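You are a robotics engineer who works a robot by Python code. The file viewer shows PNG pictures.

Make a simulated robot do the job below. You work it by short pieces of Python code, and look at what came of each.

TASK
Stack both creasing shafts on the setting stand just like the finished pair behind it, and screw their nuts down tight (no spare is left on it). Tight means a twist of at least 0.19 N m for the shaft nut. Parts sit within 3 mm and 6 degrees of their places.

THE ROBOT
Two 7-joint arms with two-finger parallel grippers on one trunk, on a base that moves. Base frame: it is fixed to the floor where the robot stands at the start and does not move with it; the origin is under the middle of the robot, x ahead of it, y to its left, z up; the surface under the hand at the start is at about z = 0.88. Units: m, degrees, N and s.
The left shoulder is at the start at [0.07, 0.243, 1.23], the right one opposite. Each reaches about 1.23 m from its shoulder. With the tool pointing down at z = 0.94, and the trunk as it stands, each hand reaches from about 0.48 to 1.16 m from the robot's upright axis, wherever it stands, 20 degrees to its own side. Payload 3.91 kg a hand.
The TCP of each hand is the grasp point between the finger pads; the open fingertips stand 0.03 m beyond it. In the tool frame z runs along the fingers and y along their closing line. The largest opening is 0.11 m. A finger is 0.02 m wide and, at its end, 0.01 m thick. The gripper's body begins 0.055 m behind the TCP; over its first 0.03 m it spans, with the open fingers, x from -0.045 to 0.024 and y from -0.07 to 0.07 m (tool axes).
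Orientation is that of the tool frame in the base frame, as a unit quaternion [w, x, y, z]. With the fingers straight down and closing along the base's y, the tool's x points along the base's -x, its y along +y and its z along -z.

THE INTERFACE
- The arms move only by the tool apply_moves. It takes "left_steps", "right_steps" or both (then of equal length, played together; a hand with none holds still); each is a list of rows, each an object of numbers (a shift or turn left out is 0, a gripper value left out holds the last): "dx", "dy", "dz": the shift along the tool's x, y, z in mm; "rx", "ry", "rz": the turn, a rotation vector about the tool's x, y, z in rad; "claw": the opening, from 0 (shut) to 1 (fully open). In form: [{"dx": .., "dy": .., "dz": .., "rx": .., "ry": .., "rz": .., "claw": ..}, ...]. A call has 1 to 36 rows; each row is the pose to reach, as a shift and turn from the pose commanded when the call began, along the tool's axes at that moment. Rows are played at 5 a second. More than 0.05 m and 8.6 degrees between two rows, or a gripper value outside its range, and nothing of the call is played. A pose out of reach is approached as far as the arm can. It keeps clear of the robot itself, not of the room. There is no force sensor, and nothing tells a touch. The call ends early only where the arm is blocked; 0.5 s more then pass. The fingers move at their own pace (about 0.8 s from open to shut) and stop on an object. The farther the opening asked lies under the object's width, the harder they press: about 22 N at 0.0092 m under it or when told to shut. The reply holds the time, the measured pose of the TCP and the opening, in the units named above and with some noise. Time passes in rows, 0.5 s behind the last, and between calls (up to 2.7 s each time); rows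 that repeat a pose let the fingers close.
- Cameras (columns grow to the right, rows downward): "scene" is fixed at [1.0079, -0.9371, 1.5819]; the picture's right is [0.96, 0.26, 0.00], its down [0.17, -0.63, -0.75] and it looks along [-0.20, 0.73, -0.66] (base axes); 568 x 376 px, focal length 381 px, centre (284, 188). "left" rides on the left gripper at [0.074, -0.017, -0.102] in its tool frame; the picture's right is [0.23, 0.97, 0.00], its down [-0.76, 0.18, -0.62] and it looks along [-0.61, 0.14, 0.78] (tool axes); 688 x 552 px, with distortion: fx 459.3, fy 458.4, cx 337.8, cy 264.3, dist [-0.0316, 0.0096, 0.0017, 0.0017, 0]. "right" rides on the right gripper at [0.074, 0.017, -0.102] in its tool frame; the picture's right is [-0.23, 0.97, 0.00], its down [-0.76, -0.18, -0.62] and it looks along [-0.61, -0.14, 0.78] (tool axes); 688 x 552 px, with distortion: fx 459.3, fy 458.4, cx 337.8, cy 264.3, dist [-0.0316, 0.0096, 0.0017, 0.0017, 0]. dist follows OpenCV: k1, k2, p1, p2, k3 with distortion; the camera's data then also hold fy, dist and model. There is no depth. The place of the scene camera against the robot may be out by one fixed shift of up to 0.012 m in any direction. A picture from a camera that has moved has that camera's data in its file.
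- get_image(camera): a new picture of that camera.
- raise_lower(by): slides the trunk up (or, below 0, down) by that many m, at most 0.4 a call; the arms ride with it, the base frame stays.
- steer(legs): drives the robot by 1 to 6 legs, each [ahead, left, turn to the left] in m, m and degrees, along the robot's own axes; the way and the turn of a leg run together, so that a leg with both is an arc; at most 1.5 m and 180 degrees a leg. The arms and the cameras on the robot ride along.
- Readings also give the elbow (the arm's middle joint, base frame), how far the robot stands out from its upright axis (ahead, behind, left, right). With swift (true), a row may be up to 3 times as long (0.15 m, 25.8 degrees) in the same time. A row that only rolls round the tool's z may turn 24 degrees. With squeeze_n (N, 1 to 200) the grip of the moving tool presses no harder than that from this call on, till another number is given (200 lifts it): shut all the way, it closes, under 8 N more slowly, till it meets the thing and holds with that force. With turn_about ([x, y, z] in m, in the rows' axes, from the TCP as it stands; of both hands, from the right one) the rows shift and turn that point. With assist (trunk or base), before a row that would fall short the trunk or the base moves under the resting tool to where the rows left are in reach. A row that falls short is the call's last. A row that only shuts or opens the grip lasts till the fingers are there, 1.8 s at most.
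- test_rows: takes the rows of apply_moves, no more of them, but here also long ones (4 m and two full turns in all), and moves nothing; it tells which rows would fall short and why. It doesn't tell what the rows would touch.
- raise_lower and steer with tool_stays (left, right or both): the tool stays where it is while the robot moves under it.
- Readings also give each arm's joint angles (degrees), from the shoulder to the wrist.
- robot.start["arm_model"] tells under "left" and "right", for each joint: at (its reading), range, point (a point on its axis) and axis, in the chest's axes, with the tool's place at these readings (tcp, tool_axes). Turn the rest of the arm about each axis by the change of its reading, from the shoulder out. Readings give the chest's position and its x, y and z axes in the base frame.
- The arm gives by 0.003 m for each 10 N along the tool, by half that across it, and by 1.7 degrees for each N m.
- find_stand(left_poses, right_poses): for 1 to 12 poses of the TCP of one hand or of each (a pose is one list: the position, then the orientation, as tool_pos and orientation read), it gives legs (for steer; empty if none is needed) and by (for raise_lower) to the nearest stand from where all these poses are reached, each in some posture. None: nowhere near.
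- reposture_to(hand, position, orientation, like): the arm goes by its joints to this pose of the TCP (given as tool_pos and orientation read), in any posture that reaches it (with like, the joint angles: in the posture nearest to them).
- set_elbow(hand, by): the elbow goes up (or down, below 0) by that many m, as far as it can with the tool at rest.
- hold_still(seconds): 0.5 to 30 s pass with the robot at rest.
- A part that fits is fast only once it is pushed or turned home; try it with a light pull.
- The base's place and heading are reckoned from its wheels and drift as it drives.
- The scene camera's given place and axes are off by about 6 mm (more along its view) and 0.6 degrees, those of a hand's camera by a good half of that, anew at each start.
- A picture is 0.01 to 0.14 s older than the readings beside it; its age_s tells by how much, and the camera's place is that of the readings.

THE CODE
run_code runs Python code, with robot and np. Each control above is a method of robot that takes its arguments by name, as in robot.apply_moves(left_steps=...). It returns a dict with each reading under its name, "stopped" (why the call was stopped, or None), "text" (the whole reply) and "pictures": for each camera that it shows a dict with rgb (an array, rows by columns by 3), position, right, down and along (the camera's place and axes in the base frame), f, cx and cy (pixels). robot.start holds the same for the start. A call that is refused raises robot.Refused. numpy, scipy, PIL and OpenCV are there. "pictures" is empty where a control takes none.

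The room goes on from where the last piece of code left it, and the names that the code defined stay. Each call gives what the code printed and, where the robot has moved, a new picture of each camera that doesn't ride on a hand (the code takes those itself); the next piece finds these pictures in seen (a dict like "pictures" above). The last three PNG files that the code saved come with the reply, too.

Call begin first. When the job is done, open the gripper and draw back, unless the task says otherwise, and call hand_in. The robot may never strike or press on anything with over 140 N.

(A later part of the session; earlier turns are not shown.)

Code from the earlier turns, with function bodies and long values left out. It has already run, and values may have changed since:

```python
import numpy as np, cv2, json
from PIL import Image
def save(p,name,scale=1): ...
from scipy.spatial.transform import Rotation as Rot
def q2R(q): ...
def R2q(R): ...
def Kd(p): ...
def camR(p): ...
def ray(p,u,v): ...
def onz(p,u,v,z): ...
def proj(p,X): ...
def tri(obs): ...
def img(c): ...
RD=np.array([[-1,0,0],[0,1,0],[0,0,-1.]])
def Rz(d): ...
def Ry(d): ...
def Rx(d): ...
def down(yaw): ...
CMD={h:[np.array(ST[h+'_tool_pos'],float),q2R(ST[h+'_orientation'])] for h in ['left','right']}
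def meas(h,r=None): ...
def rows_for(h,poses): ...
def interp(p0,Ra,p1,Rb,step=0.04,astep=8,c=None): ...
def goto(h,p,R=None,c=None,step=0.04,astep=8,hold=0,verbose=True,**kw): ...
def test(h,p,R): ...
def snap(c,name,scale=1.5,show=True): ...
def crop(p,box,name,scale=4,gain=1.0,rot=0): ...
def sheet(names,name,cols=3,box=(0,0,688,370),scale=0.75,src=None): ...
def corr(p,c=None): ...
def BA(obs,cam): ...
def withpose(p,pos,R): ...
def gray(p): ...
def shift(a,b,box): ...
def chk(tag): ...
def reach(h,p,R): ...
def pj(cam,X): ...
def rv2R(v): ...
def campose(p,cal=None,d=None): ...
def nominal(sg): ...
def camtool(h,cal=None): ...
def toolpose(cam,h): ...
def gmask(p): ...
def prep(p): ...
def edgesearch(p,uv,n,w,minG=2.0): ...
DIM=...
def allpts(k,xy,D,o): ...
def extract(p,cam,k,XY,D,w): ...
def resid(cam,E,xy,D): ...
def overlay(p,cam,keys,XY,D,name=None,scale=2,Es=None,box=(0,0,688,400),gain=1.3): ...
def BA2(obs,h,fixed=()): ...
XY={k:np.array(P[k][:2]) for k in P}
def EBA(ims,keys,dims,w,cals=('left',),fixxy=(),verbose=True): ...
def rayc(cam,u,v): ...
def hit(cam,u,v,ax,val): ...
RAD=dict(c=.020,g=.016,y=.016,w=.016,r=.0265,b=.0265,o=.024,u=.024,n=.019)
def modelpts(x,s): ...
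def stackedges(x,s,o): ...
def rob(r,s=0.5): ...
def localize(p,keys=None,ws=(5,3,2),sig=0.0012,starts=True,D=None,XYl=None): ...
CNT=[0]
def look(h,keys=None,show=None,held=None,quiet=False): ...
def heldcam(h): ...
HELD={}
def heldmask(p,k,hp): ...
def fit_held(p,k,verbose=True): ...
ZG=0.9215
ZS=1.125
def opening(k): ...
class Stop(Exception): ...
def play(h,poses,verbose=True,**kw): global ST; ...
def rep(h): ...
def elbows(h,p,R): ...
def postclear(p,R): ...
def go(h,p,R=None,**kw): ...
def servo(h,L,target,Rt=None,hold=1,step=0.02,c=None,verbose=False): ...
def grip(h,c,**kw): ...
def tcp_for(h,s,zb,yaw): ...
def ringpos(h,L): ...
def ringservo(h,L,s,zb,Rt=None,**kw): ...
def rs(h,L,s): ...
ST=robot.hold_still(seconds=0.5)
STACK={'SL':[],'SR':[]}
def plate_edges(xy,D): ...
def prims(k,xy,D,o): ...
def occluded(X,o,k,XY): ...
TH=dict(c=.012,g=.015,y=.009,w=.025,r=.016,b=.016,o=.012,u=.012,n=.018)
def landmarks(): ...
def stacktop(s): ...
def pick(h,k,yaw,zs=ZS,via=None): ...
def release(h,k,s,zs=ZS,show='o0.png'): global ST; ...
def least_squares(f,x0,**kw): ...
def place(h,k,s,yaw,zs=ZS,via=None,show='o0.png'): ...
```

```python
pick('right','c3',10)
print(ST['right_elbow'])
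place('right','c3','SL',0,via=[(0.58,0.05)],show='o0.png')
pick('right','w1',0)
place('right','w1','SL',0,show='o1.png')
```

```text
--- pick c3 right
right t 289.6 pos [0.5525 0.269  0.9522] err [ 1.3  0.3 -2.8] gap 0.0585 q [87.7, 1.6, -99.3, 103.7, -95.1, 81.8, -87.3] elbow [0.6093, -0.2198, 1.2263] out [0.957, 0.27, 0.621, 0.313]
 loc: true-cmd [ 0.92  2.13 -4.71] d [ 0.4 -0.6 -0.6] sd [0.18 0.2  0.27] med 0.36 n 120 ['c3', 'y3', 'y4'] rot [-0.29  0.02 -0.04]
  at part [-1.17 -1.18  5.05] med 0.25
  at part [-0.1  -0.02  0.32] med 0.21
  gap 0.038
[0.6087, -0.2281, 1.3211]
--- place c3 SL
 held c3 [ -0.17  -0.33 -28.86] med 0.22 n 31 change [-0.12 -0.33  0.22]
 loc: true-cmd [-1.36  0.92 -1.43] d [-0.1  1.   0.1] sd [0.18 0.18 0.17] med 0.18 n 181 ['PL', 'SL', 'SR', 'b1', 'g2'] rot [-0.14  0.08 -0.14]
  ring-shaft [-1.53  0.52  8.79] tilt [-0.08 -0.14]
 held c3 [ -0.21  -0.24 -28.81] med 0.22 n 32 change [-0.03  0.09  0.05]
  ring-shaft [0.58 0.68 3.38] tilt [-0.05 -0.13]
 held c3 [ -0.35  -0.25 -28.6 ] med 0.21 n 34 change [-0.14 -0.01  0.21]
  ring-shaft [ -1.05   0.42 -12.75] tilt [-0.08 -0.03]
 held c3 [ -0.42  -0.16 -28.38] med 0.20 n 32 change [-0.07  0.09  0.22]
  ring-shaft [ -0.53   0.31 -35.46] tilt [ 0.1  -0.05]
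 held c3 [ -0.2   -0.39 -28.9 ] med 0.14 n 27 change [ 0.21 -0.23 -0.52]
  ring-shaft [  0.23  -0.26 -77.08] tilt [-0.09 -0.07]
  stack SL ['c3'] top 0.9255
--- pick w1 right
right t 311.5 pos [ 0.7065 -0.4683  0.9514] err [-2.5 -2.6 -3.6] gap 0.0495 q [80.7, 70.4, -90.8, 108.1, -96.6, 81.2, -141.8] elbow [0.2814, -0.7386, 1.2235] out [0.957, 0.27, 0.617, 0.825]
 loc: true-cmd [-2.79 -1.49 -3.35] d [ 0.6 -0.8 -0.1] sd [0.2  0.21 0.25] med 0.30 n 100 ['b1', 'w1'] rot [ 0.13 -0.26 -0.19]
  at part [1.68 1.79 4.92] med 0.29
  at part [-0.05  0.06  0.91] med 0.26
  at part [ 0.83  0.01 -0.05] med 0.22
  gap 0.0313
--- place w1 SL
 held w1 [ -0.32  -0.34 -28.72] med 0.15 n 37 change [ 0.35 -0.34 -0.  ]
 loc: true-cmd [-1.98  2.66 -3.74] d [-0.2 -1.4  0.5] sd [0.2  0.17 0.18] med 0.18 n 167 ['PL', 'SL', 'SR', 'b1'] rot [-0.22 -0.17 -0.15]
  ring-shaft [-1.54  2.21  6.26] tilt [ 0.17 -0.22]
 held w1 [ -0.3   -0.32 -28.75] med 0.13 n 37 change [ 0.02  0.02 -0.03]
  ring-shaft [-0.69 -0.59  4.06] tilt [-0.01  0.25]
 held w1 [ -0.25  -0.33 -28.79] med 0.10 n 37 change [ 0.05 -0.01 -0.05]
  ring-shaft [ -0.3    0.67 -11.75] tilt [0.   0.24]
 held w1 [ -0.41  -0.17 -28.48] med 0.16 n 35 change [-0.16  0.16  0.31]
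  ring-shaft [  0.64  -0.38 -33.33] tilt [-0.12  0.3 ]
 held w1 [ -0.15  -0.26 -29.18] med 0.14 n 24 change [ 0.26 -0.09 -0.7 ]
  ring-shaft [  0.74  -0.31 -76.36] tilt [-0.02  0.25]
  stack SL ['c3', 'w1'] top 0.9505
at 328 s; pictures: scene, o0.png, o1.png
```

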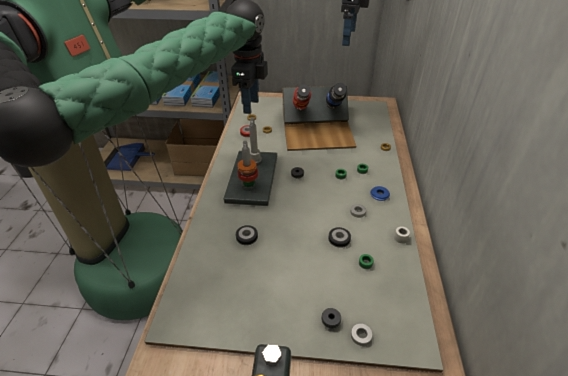

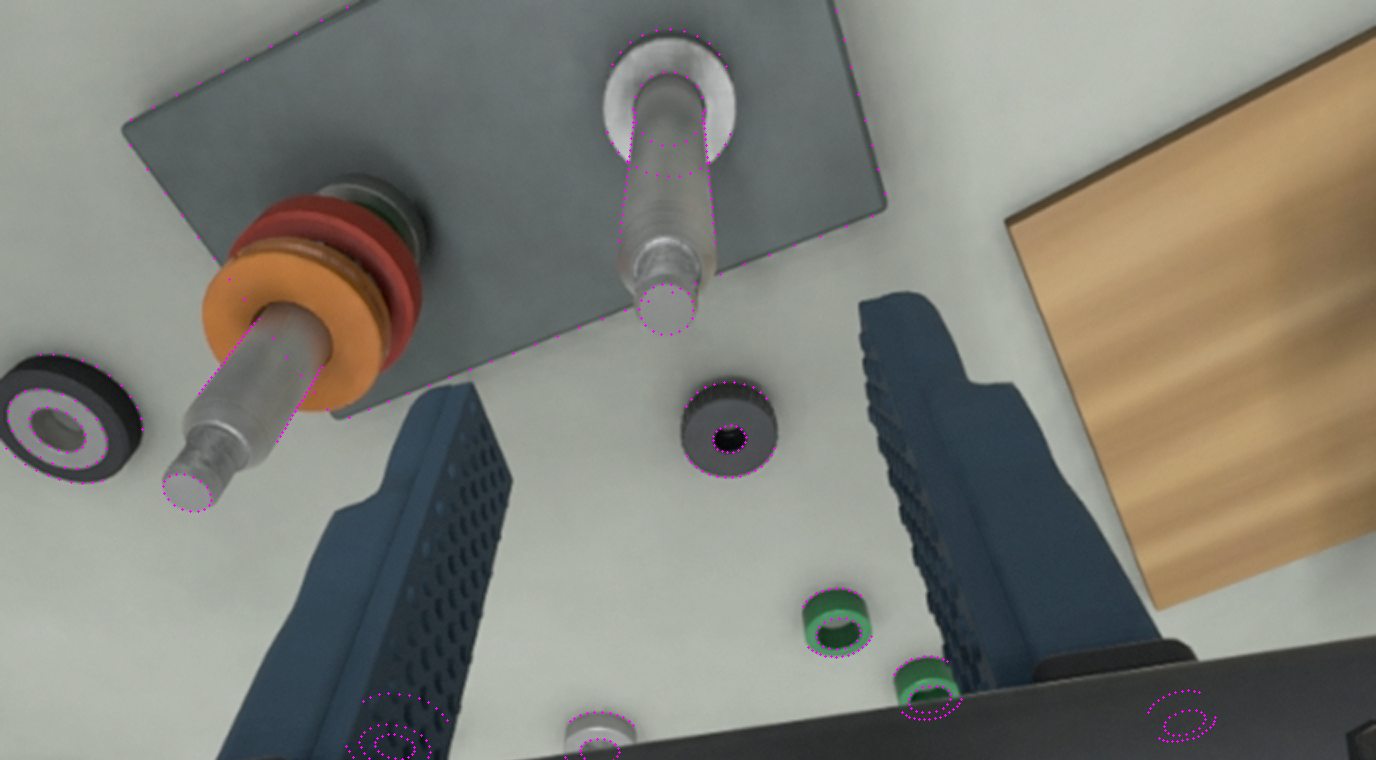

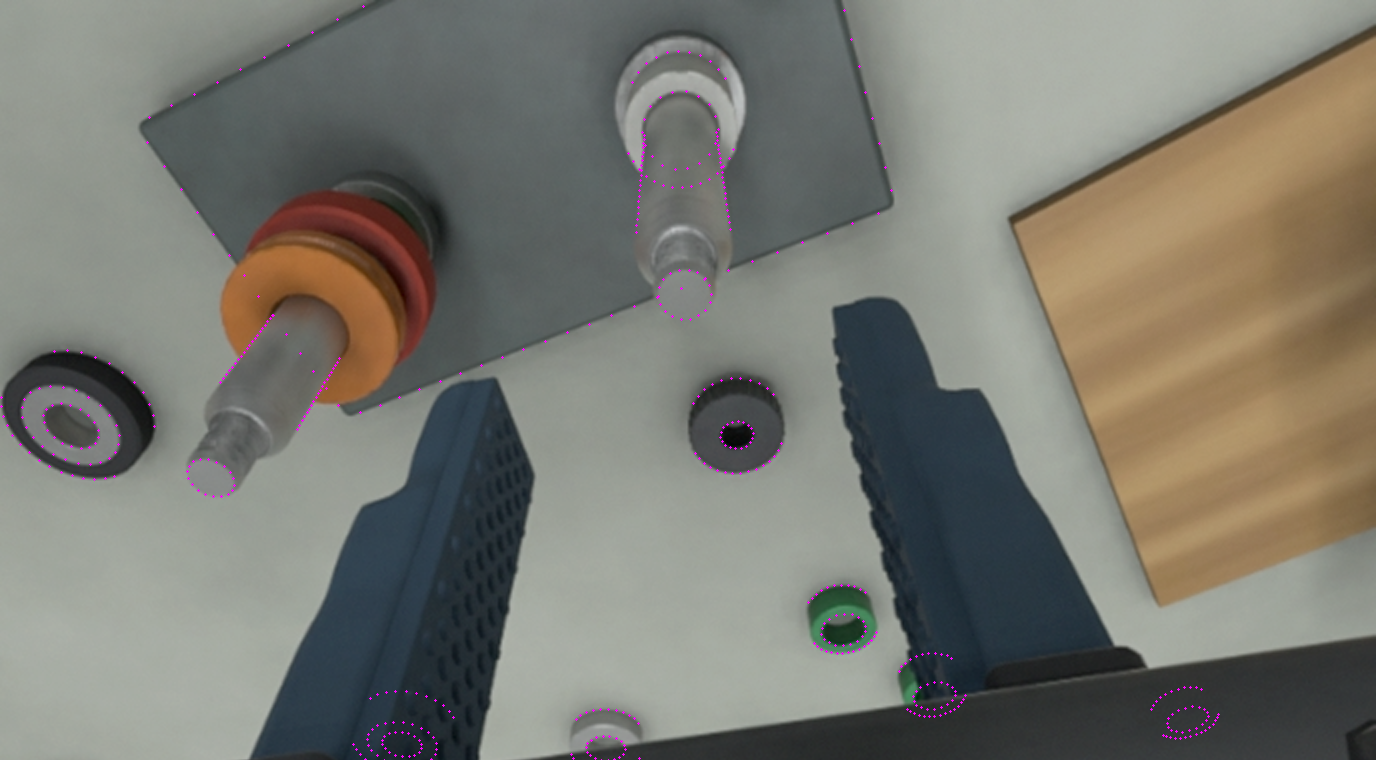

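```python
pick('right','b1',0)
place('right','b1','SL',0,show='o0.png')
go('right',[0.60,0.05,1.13],down(10))
assert ST['right_elbow'][2]>1.28
pick('right','y4',10)
place('right','y4','SL',0,via=[(0.60,0.05)],show='o1.png')
```

```text
--- pick b1 right
right t 332.9 pos [ 0.7555 -0.3597  0.9507] err [-2.5  2.8 -4.3] gap 0.0732 q [84.0, 59.3, -93.7, 105.2, -95.7, 82.0, -133.6] elbow [0.3731, -0.6883, 1.2211] out [0.957, 0.27, 0.617, 0.776]
 loc: true-cmd [-2.61  3.38 -5.32] d [ 1.1  0.5 -1.1] sd [0.23 0.21 0.33] med 0.38 n 66 ['b1'] rot [ 0.02  0.1  -0.06]
  at part [0.91 0.3  4.67] med 0.36
  at part [-0.25 -1.57  1.19] med 0.43
  at part [ 0.91 -0.3  -0.09] med 0.44
  gap 0.0525
--- place b1 SL
 held b1 [ -0.46  -0.27 -29.01] med 0.48 n 59 change [ 0.38 -0.27 -0.33]
 loc: true-cmd [-1.21  1.76 -1.66] d [-0.   0.7 -1.6] sd [0.2  0.29 0.19] med 0.16 n 136 ['PL', 'SL', 'SR', 'g2'] rot [-0.07 -0.21 -0.06]
  ring-shaft [-0.72  1.46  8.01] tilt [ 0.21 -0.07]
 held b1 [ -0.44  -0.26 -29.06] med 0.57 n 57 change [ 0.03  0.   -0.04]
  ring-shaft [0.37 0.11 4.06] tilt [ 0.24 -0.08]
 held b1 [ -0.43  -0.32 -29.08] med 0.53 n 60 change [ 0.   -0.05 -0.02]
  ring-shaft [  0.31   0.11 -12.79] tilt [ 0.12 -0.13]
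 held b1 [ -0.37  -0.27 -29.2 ] med 0.41 n 56 change [ 0.07  0.04 -0.12]
  ring-shaft [ -0.46  -0.42 -36.31] tilt [ 0.16 -0.11]
 held b1 [ -0.55  -0.27 -28.79] med 0.43 n 53 change [-0.18  0.01  0.41]
  ring-shaft [ -0.97   0.55 -75.33] tilt [ 0.1  -0.09]
  stack SL ['c3', 'w1', 'b1'] top 0.9665
right t 351.0 pos [0.5982 0.0532 1.1264] err [-1.8  3.2 -3.6] gap 0.0733 q [95.3, 26.1, -87.2, 118.5, -84.0, 92.5, -97.4] elbow [0.5677, -0.4482, 1.2987] out [0.957, 0.27, 0.619, 0.519]
--- pick y4 right
right t 355.0 pos [0.5927 0.1698 0.9537] err [ 1.   0.7 -1.3] gap 0.0499 q [85.7, 13.0, -96.7, 109.3, -97.2, 84.4, -93.0] elbow [0.6045, -0.3295, 1.2052] out [0.957, 0.27, 0.62, 0.397]
 loc: true-cmd [ 1.01  0.87 -3.41] d [ 1.3  1.  -0.4] sd [0.21 0.21 0.24] med 0.37 n 107 ['r2', 'y4'] rot [-0.22  0.08 -0.09]
  at part [-2.64  2.37  3.64] med 0.16
  at part [ 1.08 -1.51  0.04] med 0.18
  at part [-0.44 -0.92  0.43] med 0.15
  gap 0.0307
--- place y4 SL
 held y4 [  0.29  -0.31 -28.59] med 0.23 n 33 change [-0.16 -0.31  0.6 ]
 loc: true-cmd [-0.67  1.73 -1.16] d [ 0.6 -0.4  0.3] sd [0.25 0.21 0.19] med 0.17 n 118 ['PL', 'SL', 'SR'] rot [ 0.03 -0.06 -0.01]
  ring-shaft [-0.8   1.44  9.44] tilt [0.06 0.03]
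 held y4 [  0.19  -0.31 -28.48] med 0.19 n 34 change [-0.09 -0.01  0.11]
  ring-shaft [-0.19  0.03  4.05] tilt [-0.01  0.07]
 held y4 [  0.16  -0.23 -28.3 ] med 0.26 n 37 change [-0.03  0.08  0.18]
  ring-shaft [ -0.71   0.19 -11.65] tilt [-0.    0.06]
 held y4 [  0.03  -0.25 -28.35] med 0.16 n 34 change [-0.13 -0.03 -0.05]
  ring-shaft [  0.01  -0.52 -36.97] tilt [-0.01  0.12]
 held y4 [  0.1   -0.31 -28.48] med 0.17 n 27 change [ 0.07 -0.05 -0.13]
  ring-shaft [ -0.13  -0.54 -76.47] tilt [0.02 0.08]
  stack SL ['c3', 'w1', 'b1', 'y4'] top 0.9755
at 372 s; pictures: scene, o0.png, o1.png
```

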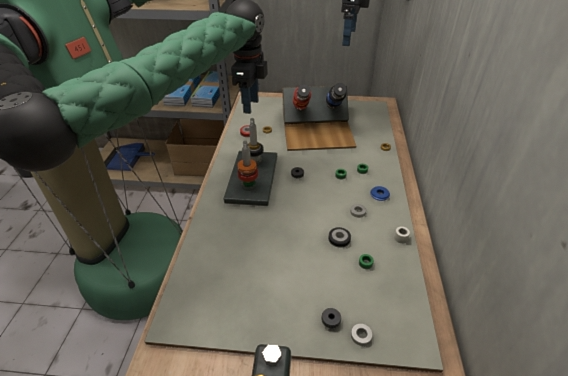

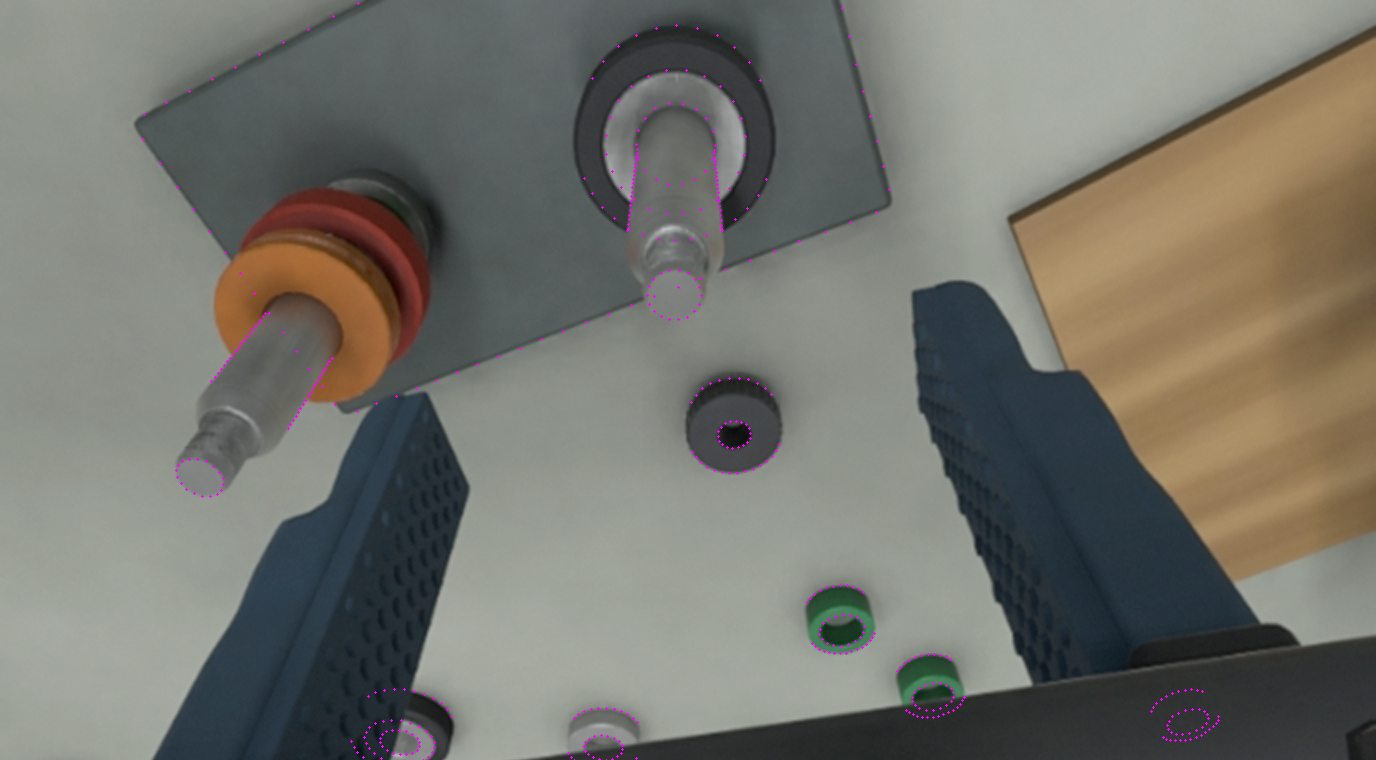

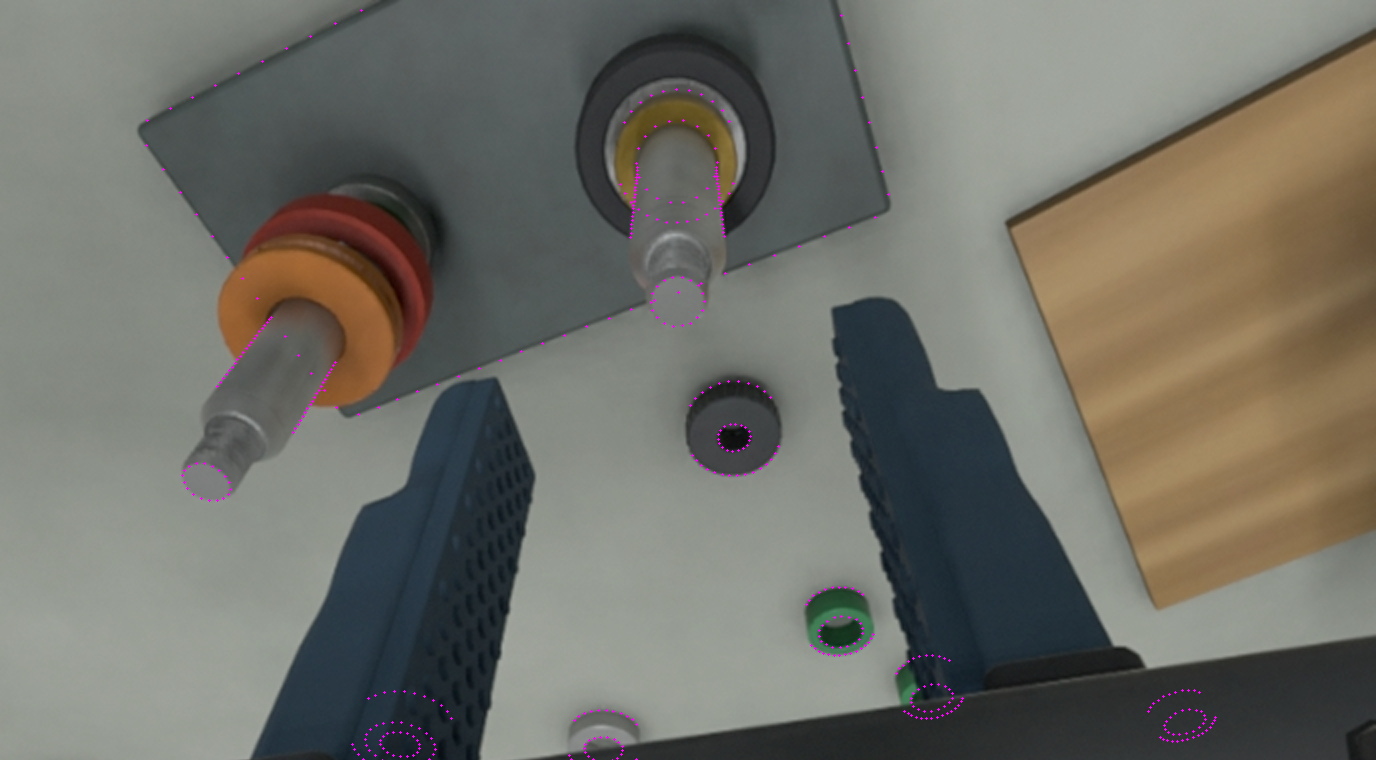

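```python
print(reach('right',[*XY['u'],1.125],down(0)),reach('right',[*XY['u'],ZG],down(0)))
pick('right','u',0)
L=look('right',keys=landmarks(),held='u',show='o0.png')
```

```text
True True
--- pick u right
right t 377.9 pos [ 1.0584 -0.1291  0.9544] err [-1.6 -3.7 -0.6] gap 0.0711 q [84.9, 15.7, -90.7, 46.7, -92.5, 84.5, -149.0] elbow [0.5972, -0.3519, 1.2027] out [1.114, 0.27, 0.621, 0.434]
 loc: true-cmd [-2.36 -3.24 -0.66] d [0.4 0.5 0.1] sd [0.22 0.23 0.24] med 0.22 n 65 ['c2', 'u'] rot [ 0.03  0.14 -0.17]
  at part [0.86 1.07 2.94] med 0.26
  at part [1.37 0.71 0.2 ] med 0.31
  gap 0.0508
 held u [ -0.03  -0.41 -29.35] med 0.13 n 32 change [ 1.49 -0.41 -0.38]
 loc: true-cmd [-2.75  1.77  2.15] d [-0.3 -0.7  0.2] sd [0.44 0.57 1.12] med 0.17 n 16 ['c2'] rot [-0.32 -0.01 -0.31]
at 383 s; pictures: scene, o0.png
```

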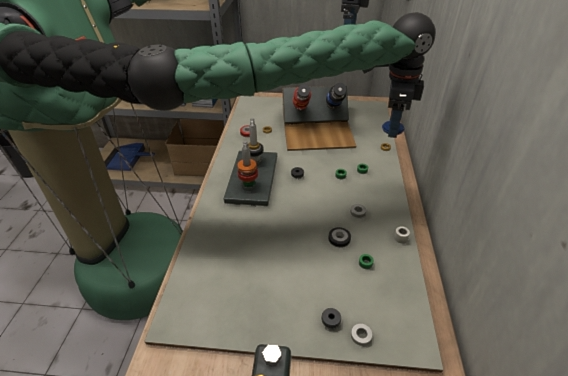

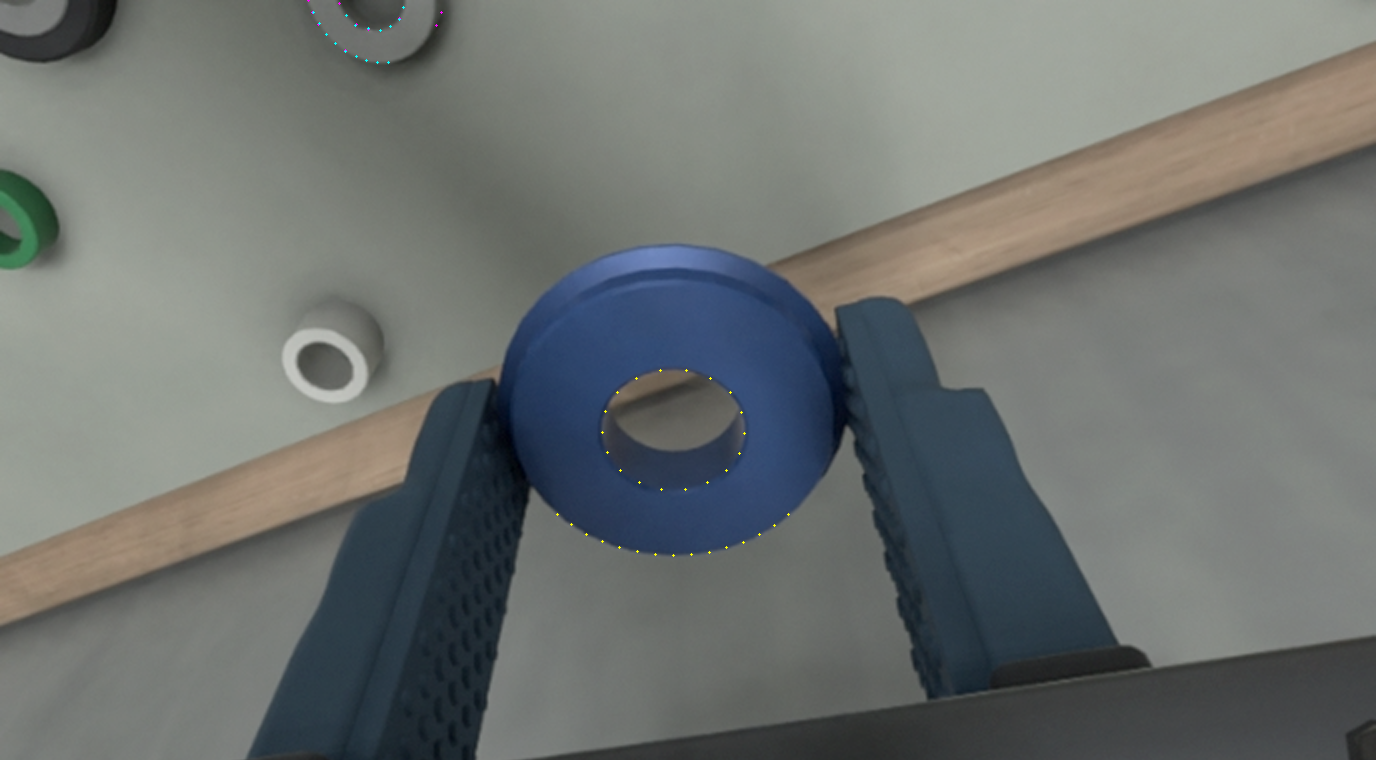

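```python
def look(h,keys=None,show=None,held=None,quiet=False):
    CNT[0]+=1; p=snap(h,'p%d'%CNT[0],show=False); prep(p)
    hp=None
    if held is not None:
        hp=fit_held(p,held,verbose=not quiet); m=heldmask(p,held,hp); cam=campose(p); pos,R=toolpose(cam,h); rp=pos+R@RD@hp
        for s in('SL','SR'):
            if np.hypot(*(rp[:2]-XY[s]))<0.005 and rp[2]+TH[held[0]]-DIM['ztop']<(0.006 if held[0]!='n' else 0.002):
                u,v=pj(cam,np.array([*XY[s],DIM['ztop']])); cv2.circle(m,(int(u),int(v)),23,0,-1)
        p['_m']=p['_m']|m
    cam,info=localize(p,keys)
    pos,R=toolpose(cam,h)
    if info and not quiet: print(' loc: true-cmd',np.round((pos-CMD[h][0])*1000,2),'d',np.round(info['d'][:3]*1000,1),'sd',np.round(info['sd']*1000,2),'med %.2f n %d'%(info['med'],info['n']),info['keys'],'rot',np.round(np.degrees(Rot.from_matrix(R@CMD[h][1].T).as_rotvec()),2))
    if show:
        im=overlay(p,cam,info['keys'] if info else [],XY,DIM,None,2,info['Es'] if info else None,box=(0,0,688,552))
        if held is not None:
            ch=heldcam(h); X,_=allpts(held,hp[:2],dict(DIM,**{'z0_'+held:hp[2]}),ch[0])
            for u,v in pj(ch,X): cv2.circle(im,(int(round(u*2+.5)),int(round(v*2+.5))),1,(255,255,0),-1)
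        Image.fromarray(im[:760]).save(show)
    for key in('_g','_G'): p.pop(key,None)
    return dict(p=p,cam=cam,info=info,pos=pos,R=R,hp=hp)
def rs(h,L,s):
    e=(ringpos(h,L)-[*XY[s],DIM['ztop']])*1000; print('  ring-shaft',np.round(e,2),'sd',np.round(L['info']['sd']*1000,2),'med %.2f'%L['info']['med'],'held',np.round(HELD[h]*1000,1)); return e
place('right','u','SL',0,show='o0.png')
pick('right','g2',0)
place('right','g2','SL',0,show='o1.png')
```

```text
--- place u SL
 held u [  0.11  -0.48 -29.48] med 0.13 n 26 change [ 0.14 -0.07 -0.13]
 loc: true-cmd [-0.92  1.1  -3.04] d [-0.5  0.5 -0.6] sd [0.2  0.33 0.2 ] med 0.16 n 117 ['PL', 'SR', 'g2'] rot [-0.3 -0.2  0. ]
  ring-shaft [-0.68  0.89  6.83] sd [0.2  0.33 0.2 ] med 0.16 held [  0.1  -0.5 -29.5]
  ring-shaft [-0.53  0.97  5.19] sd [0.2  0.34 0.2 ] med 0.17 held [  0.2  -0.5 -29.5]
  ring-shaft [  0.23  -0.25 -11.44] sd [0.15 0.17 0.15] med 0.18 held [ -0.2  -0.4 -29.2]
  ring-shaft [ -0.07   0.06 -32.18] sd [0.17 0.16 0.14] med 0.14 held [ -0.2  -0.1 -27.2]
Traceback (most recent call last):
  File "code45", line 24, in <module>
    place('right','u','SL',0,show='o0.png')
    ~~~~~^^^^^^^^^^^^^^^^^^^^^^^^^^^^^^^^^^
  File "code40", line 26, in place
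    assert abs(e[2]-(z1-DIM['ztop'])*1000)<3.5 and np.abs(HELD[h]-hp0).max()<0.002
           ^^^^^^^^^^^^^^^^^^^^^^^^^^^^^^^^^^^^^^^^^^^^^^^^^^^^^^^^^^^^^^^^^^^^^^^
AssertionError
at 390 s; pictures: scene
```

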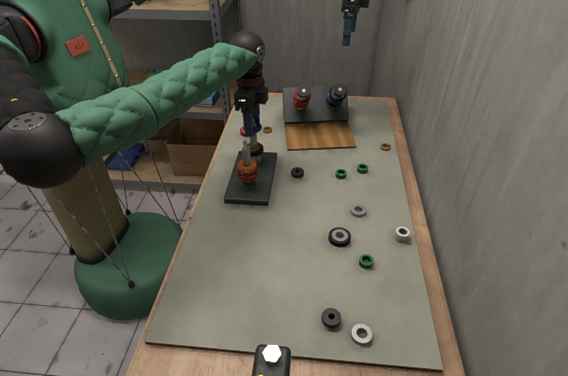

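```python
L=look('right',keys=landmarks(),held='u',show='o0.png'); rs('right',L,'SL'); rep('right')
```

```text
held u [ -0.8    0.11 -26.41] med 0.24 n 27 change [-0.64  0.18  0.77]
 loc: true-cmd [-1.06  1.34  0.24] d [-0.2 -0.  -0.2] sd [0.17 0.16 0.14] med 0.14 n 82 ['PL', 'SL', 'SR'] rot [-0.03 -0.29 -0.06]
  ring-shaft [ -0.71   0.23 -31.41] sd [0.17 0.16 0.14] med 0.14 held [ -0.8   0.1 -26.4]
right t 390.4 pos [ 0.6923 -0.0968  1.0569] err [-1.2 -0.1  1.9] gap 0.0505 q [90.3, 40.5, -90.1, 114.6, -90.5, 89.5, -105.9] elbow [0.5054, -0.5668, 1.2537] out [0.957, 0.27, 0.619, 0.643]
at 390 s; pictures: o0.png
```

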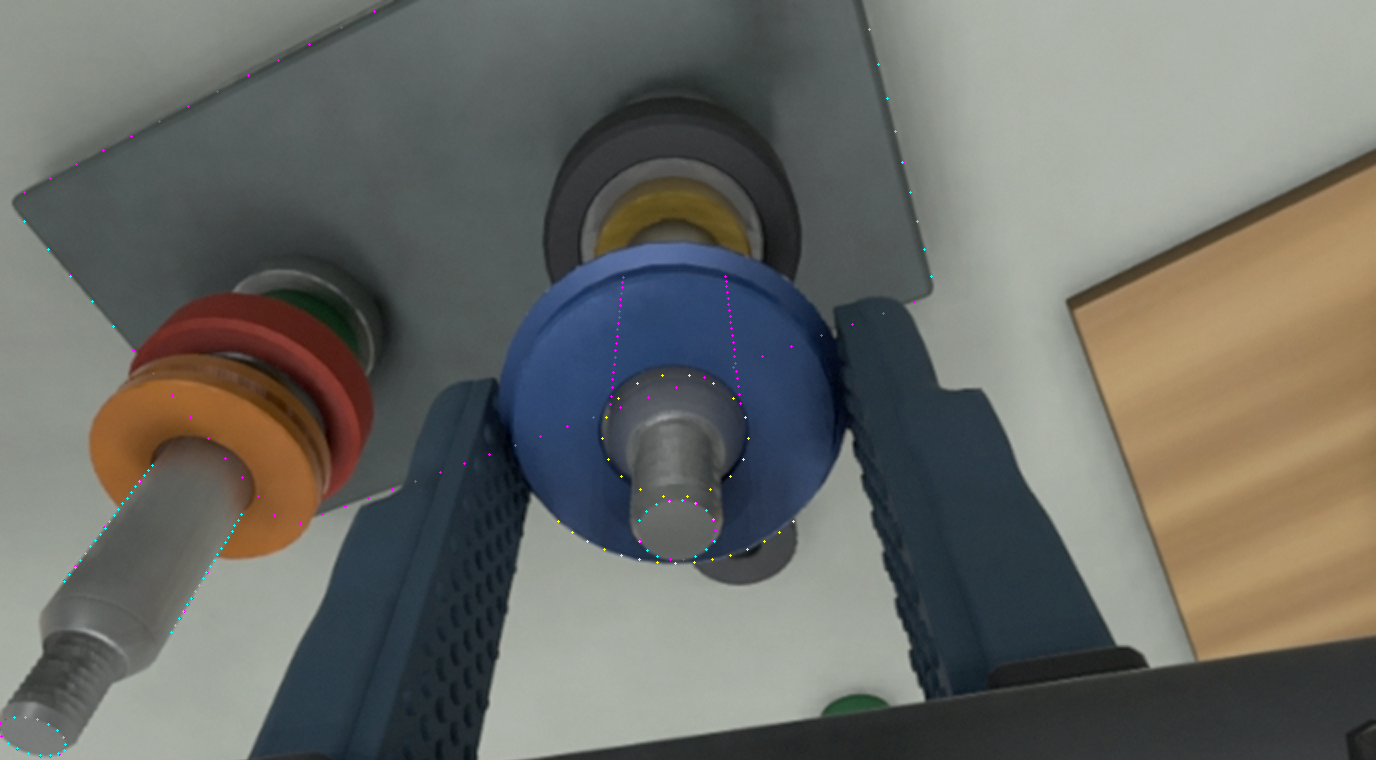

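```python
h='right';k='u';s='SL'
HELD[h]=np.array([-0.0002,-0.0004,-0.0292])
z0=L['pos'][2]; c0=CMD[h][0][2]
goto(h,CMD[h][0]+[0,0,-0.006],step=0.002,hold=1,verbose=False)
L=look('right',keys=landmarks(),held='u',show='o0.png'); rs('right',L,'SL'); print('moved',(L['pos'][2]-z0)*1000)
```

```text
held u [  0.05  -0.19 -26.92] med 0.42 n 23 change [0.25 0.21 2.28]
 loc: true-cmd [-2.1   1.32 -1.1 ] d [ 0.2  0.3 -0.5] sd [0.17 0.16 0.13] med 0.15 n 80 ['PL', 'SL', 'SR'] rot [-0.07 -0.17  0.  ]
  ring-shaft [ -0.96  -0.11 -39.25] sd [0.17 0.16 0.13] med 0.15 held [  0.1  -0.2 -26.9]
moved -7.3352873248331285
at 391 s; pictures: scene, o0.png
```

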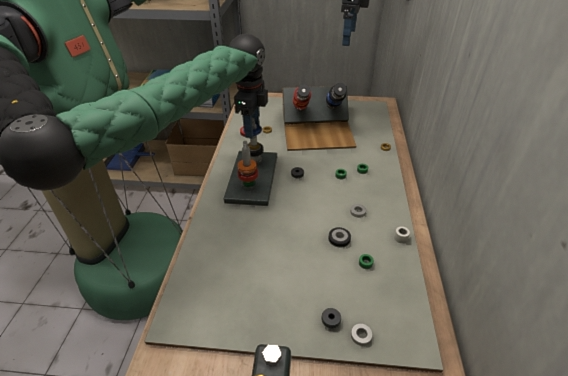

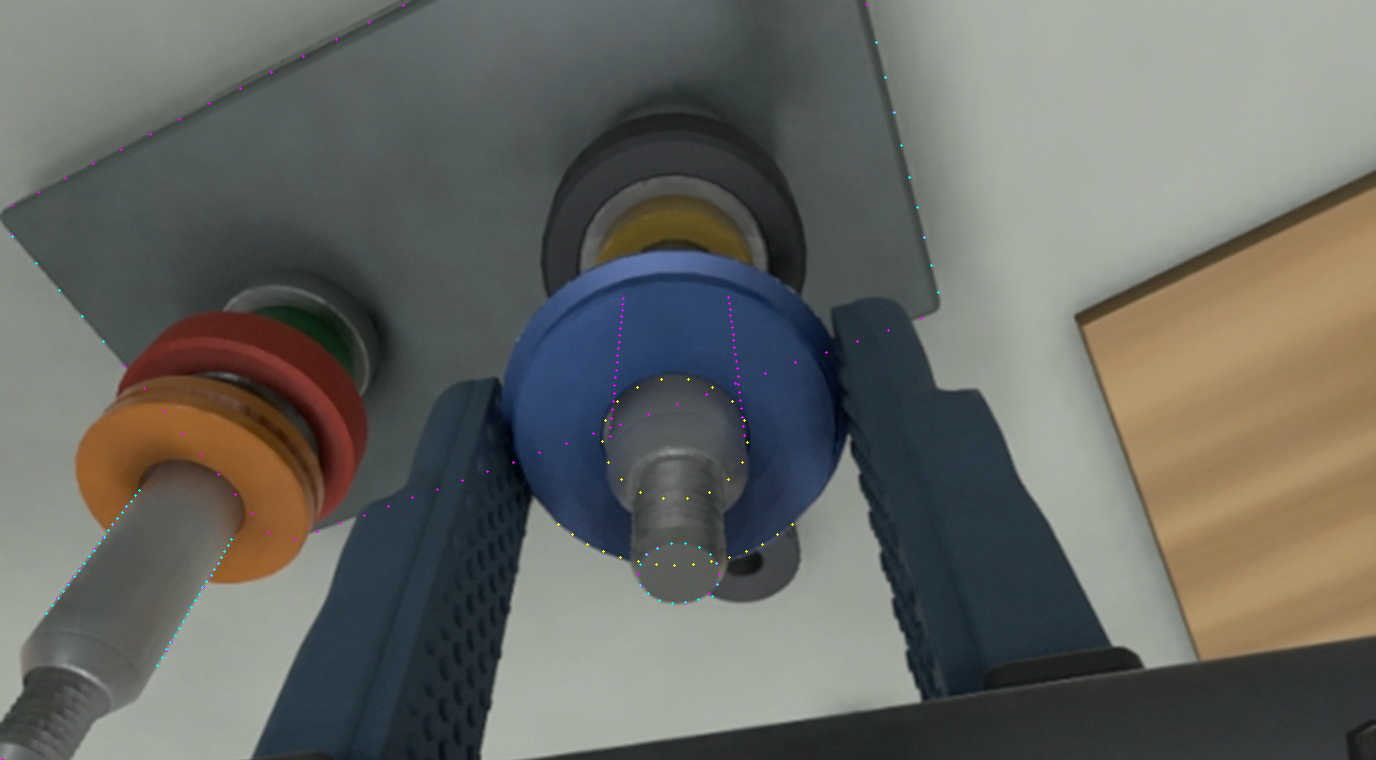

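```python
HELD[h]=np.array([0.0,-0.0004,-0.0288])
ringservo(h,L,s,1.014+HELD[h][2],hold=1,step=0.005)
L=look(h,keys=landmarks(),held=k,quiet=True); rs(h,L,s); print(L['pos'])
release(h,k,s,show='o0.png')
pick('right','g2',0)
place('right','g2','SL',0,show='o1.png')
```

```text
ring-shaft [ -1.83   0.56 -73.49] sd [0.51 0.63 1.2 ] med 0.14 held [ -1.7   0.2 -25.8]
[ 0.6924 -0.095   1.0125]
  stack SL ['c3', 'w1', 'b1', 'y4', 'u'] top 0.9875
--- pick g2 right
right t 399.6 pos [ 0.9422 -0.0669  0.9559] err [-2.2  4.3  0.9] gap 0.0498 q [84.0, 23.4, -91.2, 72.9, -94.8, 84.4, -130.2] elbow [0.5776, -0.4243, 1.205] out [1.0, 0.27, 0.622, 0.507]
 loc: true-cmd [-2.34  4.26  0.04] d [0.8 0.6 0.3] sd [0.19 0.2  0.27] med 0.23 n 87 ['c2', 'g2', 'g3'] rot [ 0.   -0.12 -0.07]
  at part [ 0.76 -2.03  3.23] med 0.16
  at part [ 0.11 -0.53 -0.44] med 0.16
  gap 0.0306
--- place g2 SL
 held g2 [ -0.61  -0.38 -28.49] med 0.13 n 32 change [-0.5  -0.38 -0.17]
 loc: true-cmd [-1.55  1.36 -2.34] d [-0.4 -0.3 -0.7] sd [0.25 0.19 0.18] med 0.17 n 123 ['PL', 'SL', 'SR'] rot [-0.07  0.09 -0.09]
  ring-shaft [-2.1   0.94  7.49] sd [0.25 0.19 0.18] med 0.17 held [ -0.6  -0.4 -28.5]
  ring-shaft [ 1.13 -0.18  3.94] sd [0.24 0.18 0.17] med 0.13 held [ -0.6  -0.4 -28.5]
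  ring-shaft [ -0.43   1.07 -11.97] sd [0.15 0.14 0.14] med 0.15 held [ -0.5  -0.5 -28.6]
  ring-shaft [  0.28  -0.63 -35.96] sd [0.16 0.16 0.14] med 0.17 held [ -0.6  -0.5 -28.8]
  ring-shaft [ -0.06   0.35 -70.12] sd [0.23 0.27 0.38] med 0.13 held [ -0.6  -0.4 -28.6]
  stack SL ['c3', 'w1', 'b1', 'y4', 'u', 'g2'] top 1.0025
at 416 s; pictures: scene, o0.png, o1.png
```

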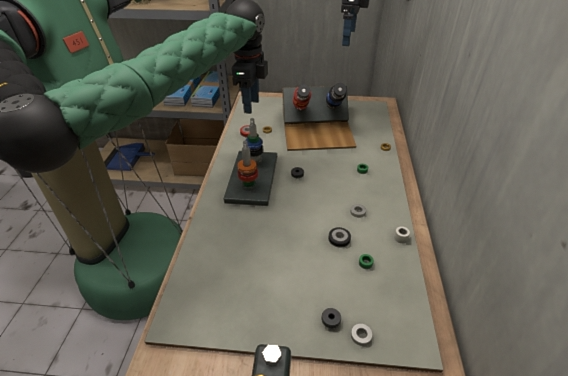

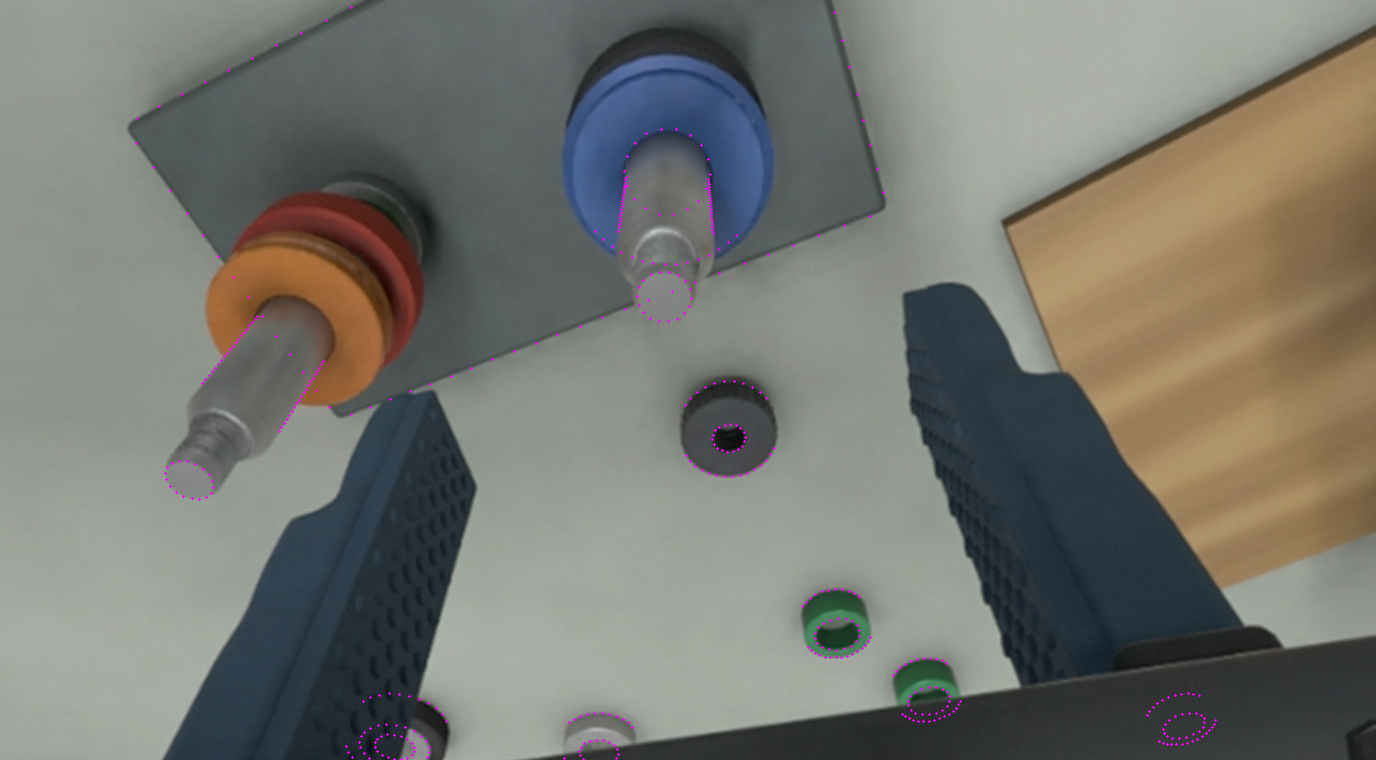

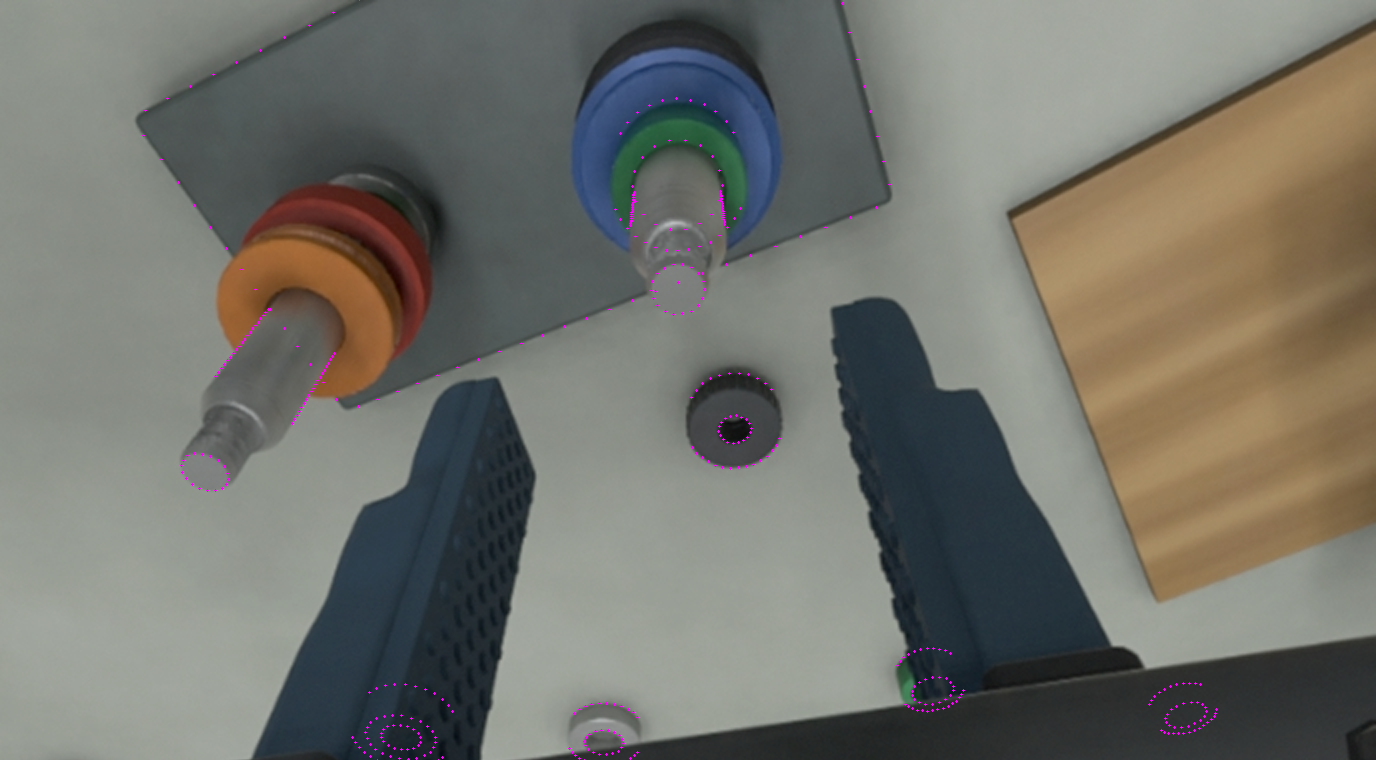

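```python
def sideview(h,name,z=1.03,tilt=-40,x=0.575,y=-0.17):
    go(h,[x,y,1.13],down(9),c=1.0,verbose=False)
    go(h,[x,y,z],Rz(9)@Ry(tilt)@RD,hold=3)
    L=look(h,keys=landmarks()); p=L['p']; cam=L['cam']; sc=3.2
    im=cv2.resize((255*(p['rgb']/255.)**(1/1.3)).astype(np.uint8),None,fx=sc,fy=sc,interpolation=cv2.INTER_CUBIC)
    for s in STACK:
        a0=np.arctan2(cam[0][1]-XY[s][1],cam[0][0]-XY[s][0])
        for q in STACK[s]:
            a=a0+np.radians(np.linspace(-80,80,9))
            X=np.stack([XY[s][0]+RAD[q[0]]*np.cos(a),XY[s][1]+RAD[q[0]]*np.sin(a),np.full(9,DIM['z0_'+q]+TH[q[0]])],1)
            for u,v in pj(cam,X): cv2.circle(im,(int((u+.5)*sc),int((v+.5)*sc)),1,(255,0,255),-1)
    Image.fromarray(im[:int(380*sc),int(110*sc):int(570*sc)]).rotate(180).save(name)
    go(h,[x,y,1.13],down(9),verbose=False)
    return L
Ls=sideview('right','side.png')
```

```text
right t 420.1 pos [ 0.5727 -0.169   1.0291] err [-2.3  1.  -0.9] gap 0.1099 q [81.3, 58.1, -93.3, 145.2, -141.6, 80.9, -97.2] elbow [0.3849, -0.683, 1.2089] out [0.957, 0.27, 0.617, 0.763]
 loc: true-cmd [-1.72  2.17 -1.09] d [-0.4 -0.6 -0.1] sd [0.23 0.21 0.26] med 0.20 n 228 ['PL', 'SL', 'SR', 'b2', 'n1', 'n2', 'y5'] rot [ 0.11  0.05 -0.24]
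at 421 s; pictures: scene, side.png
```

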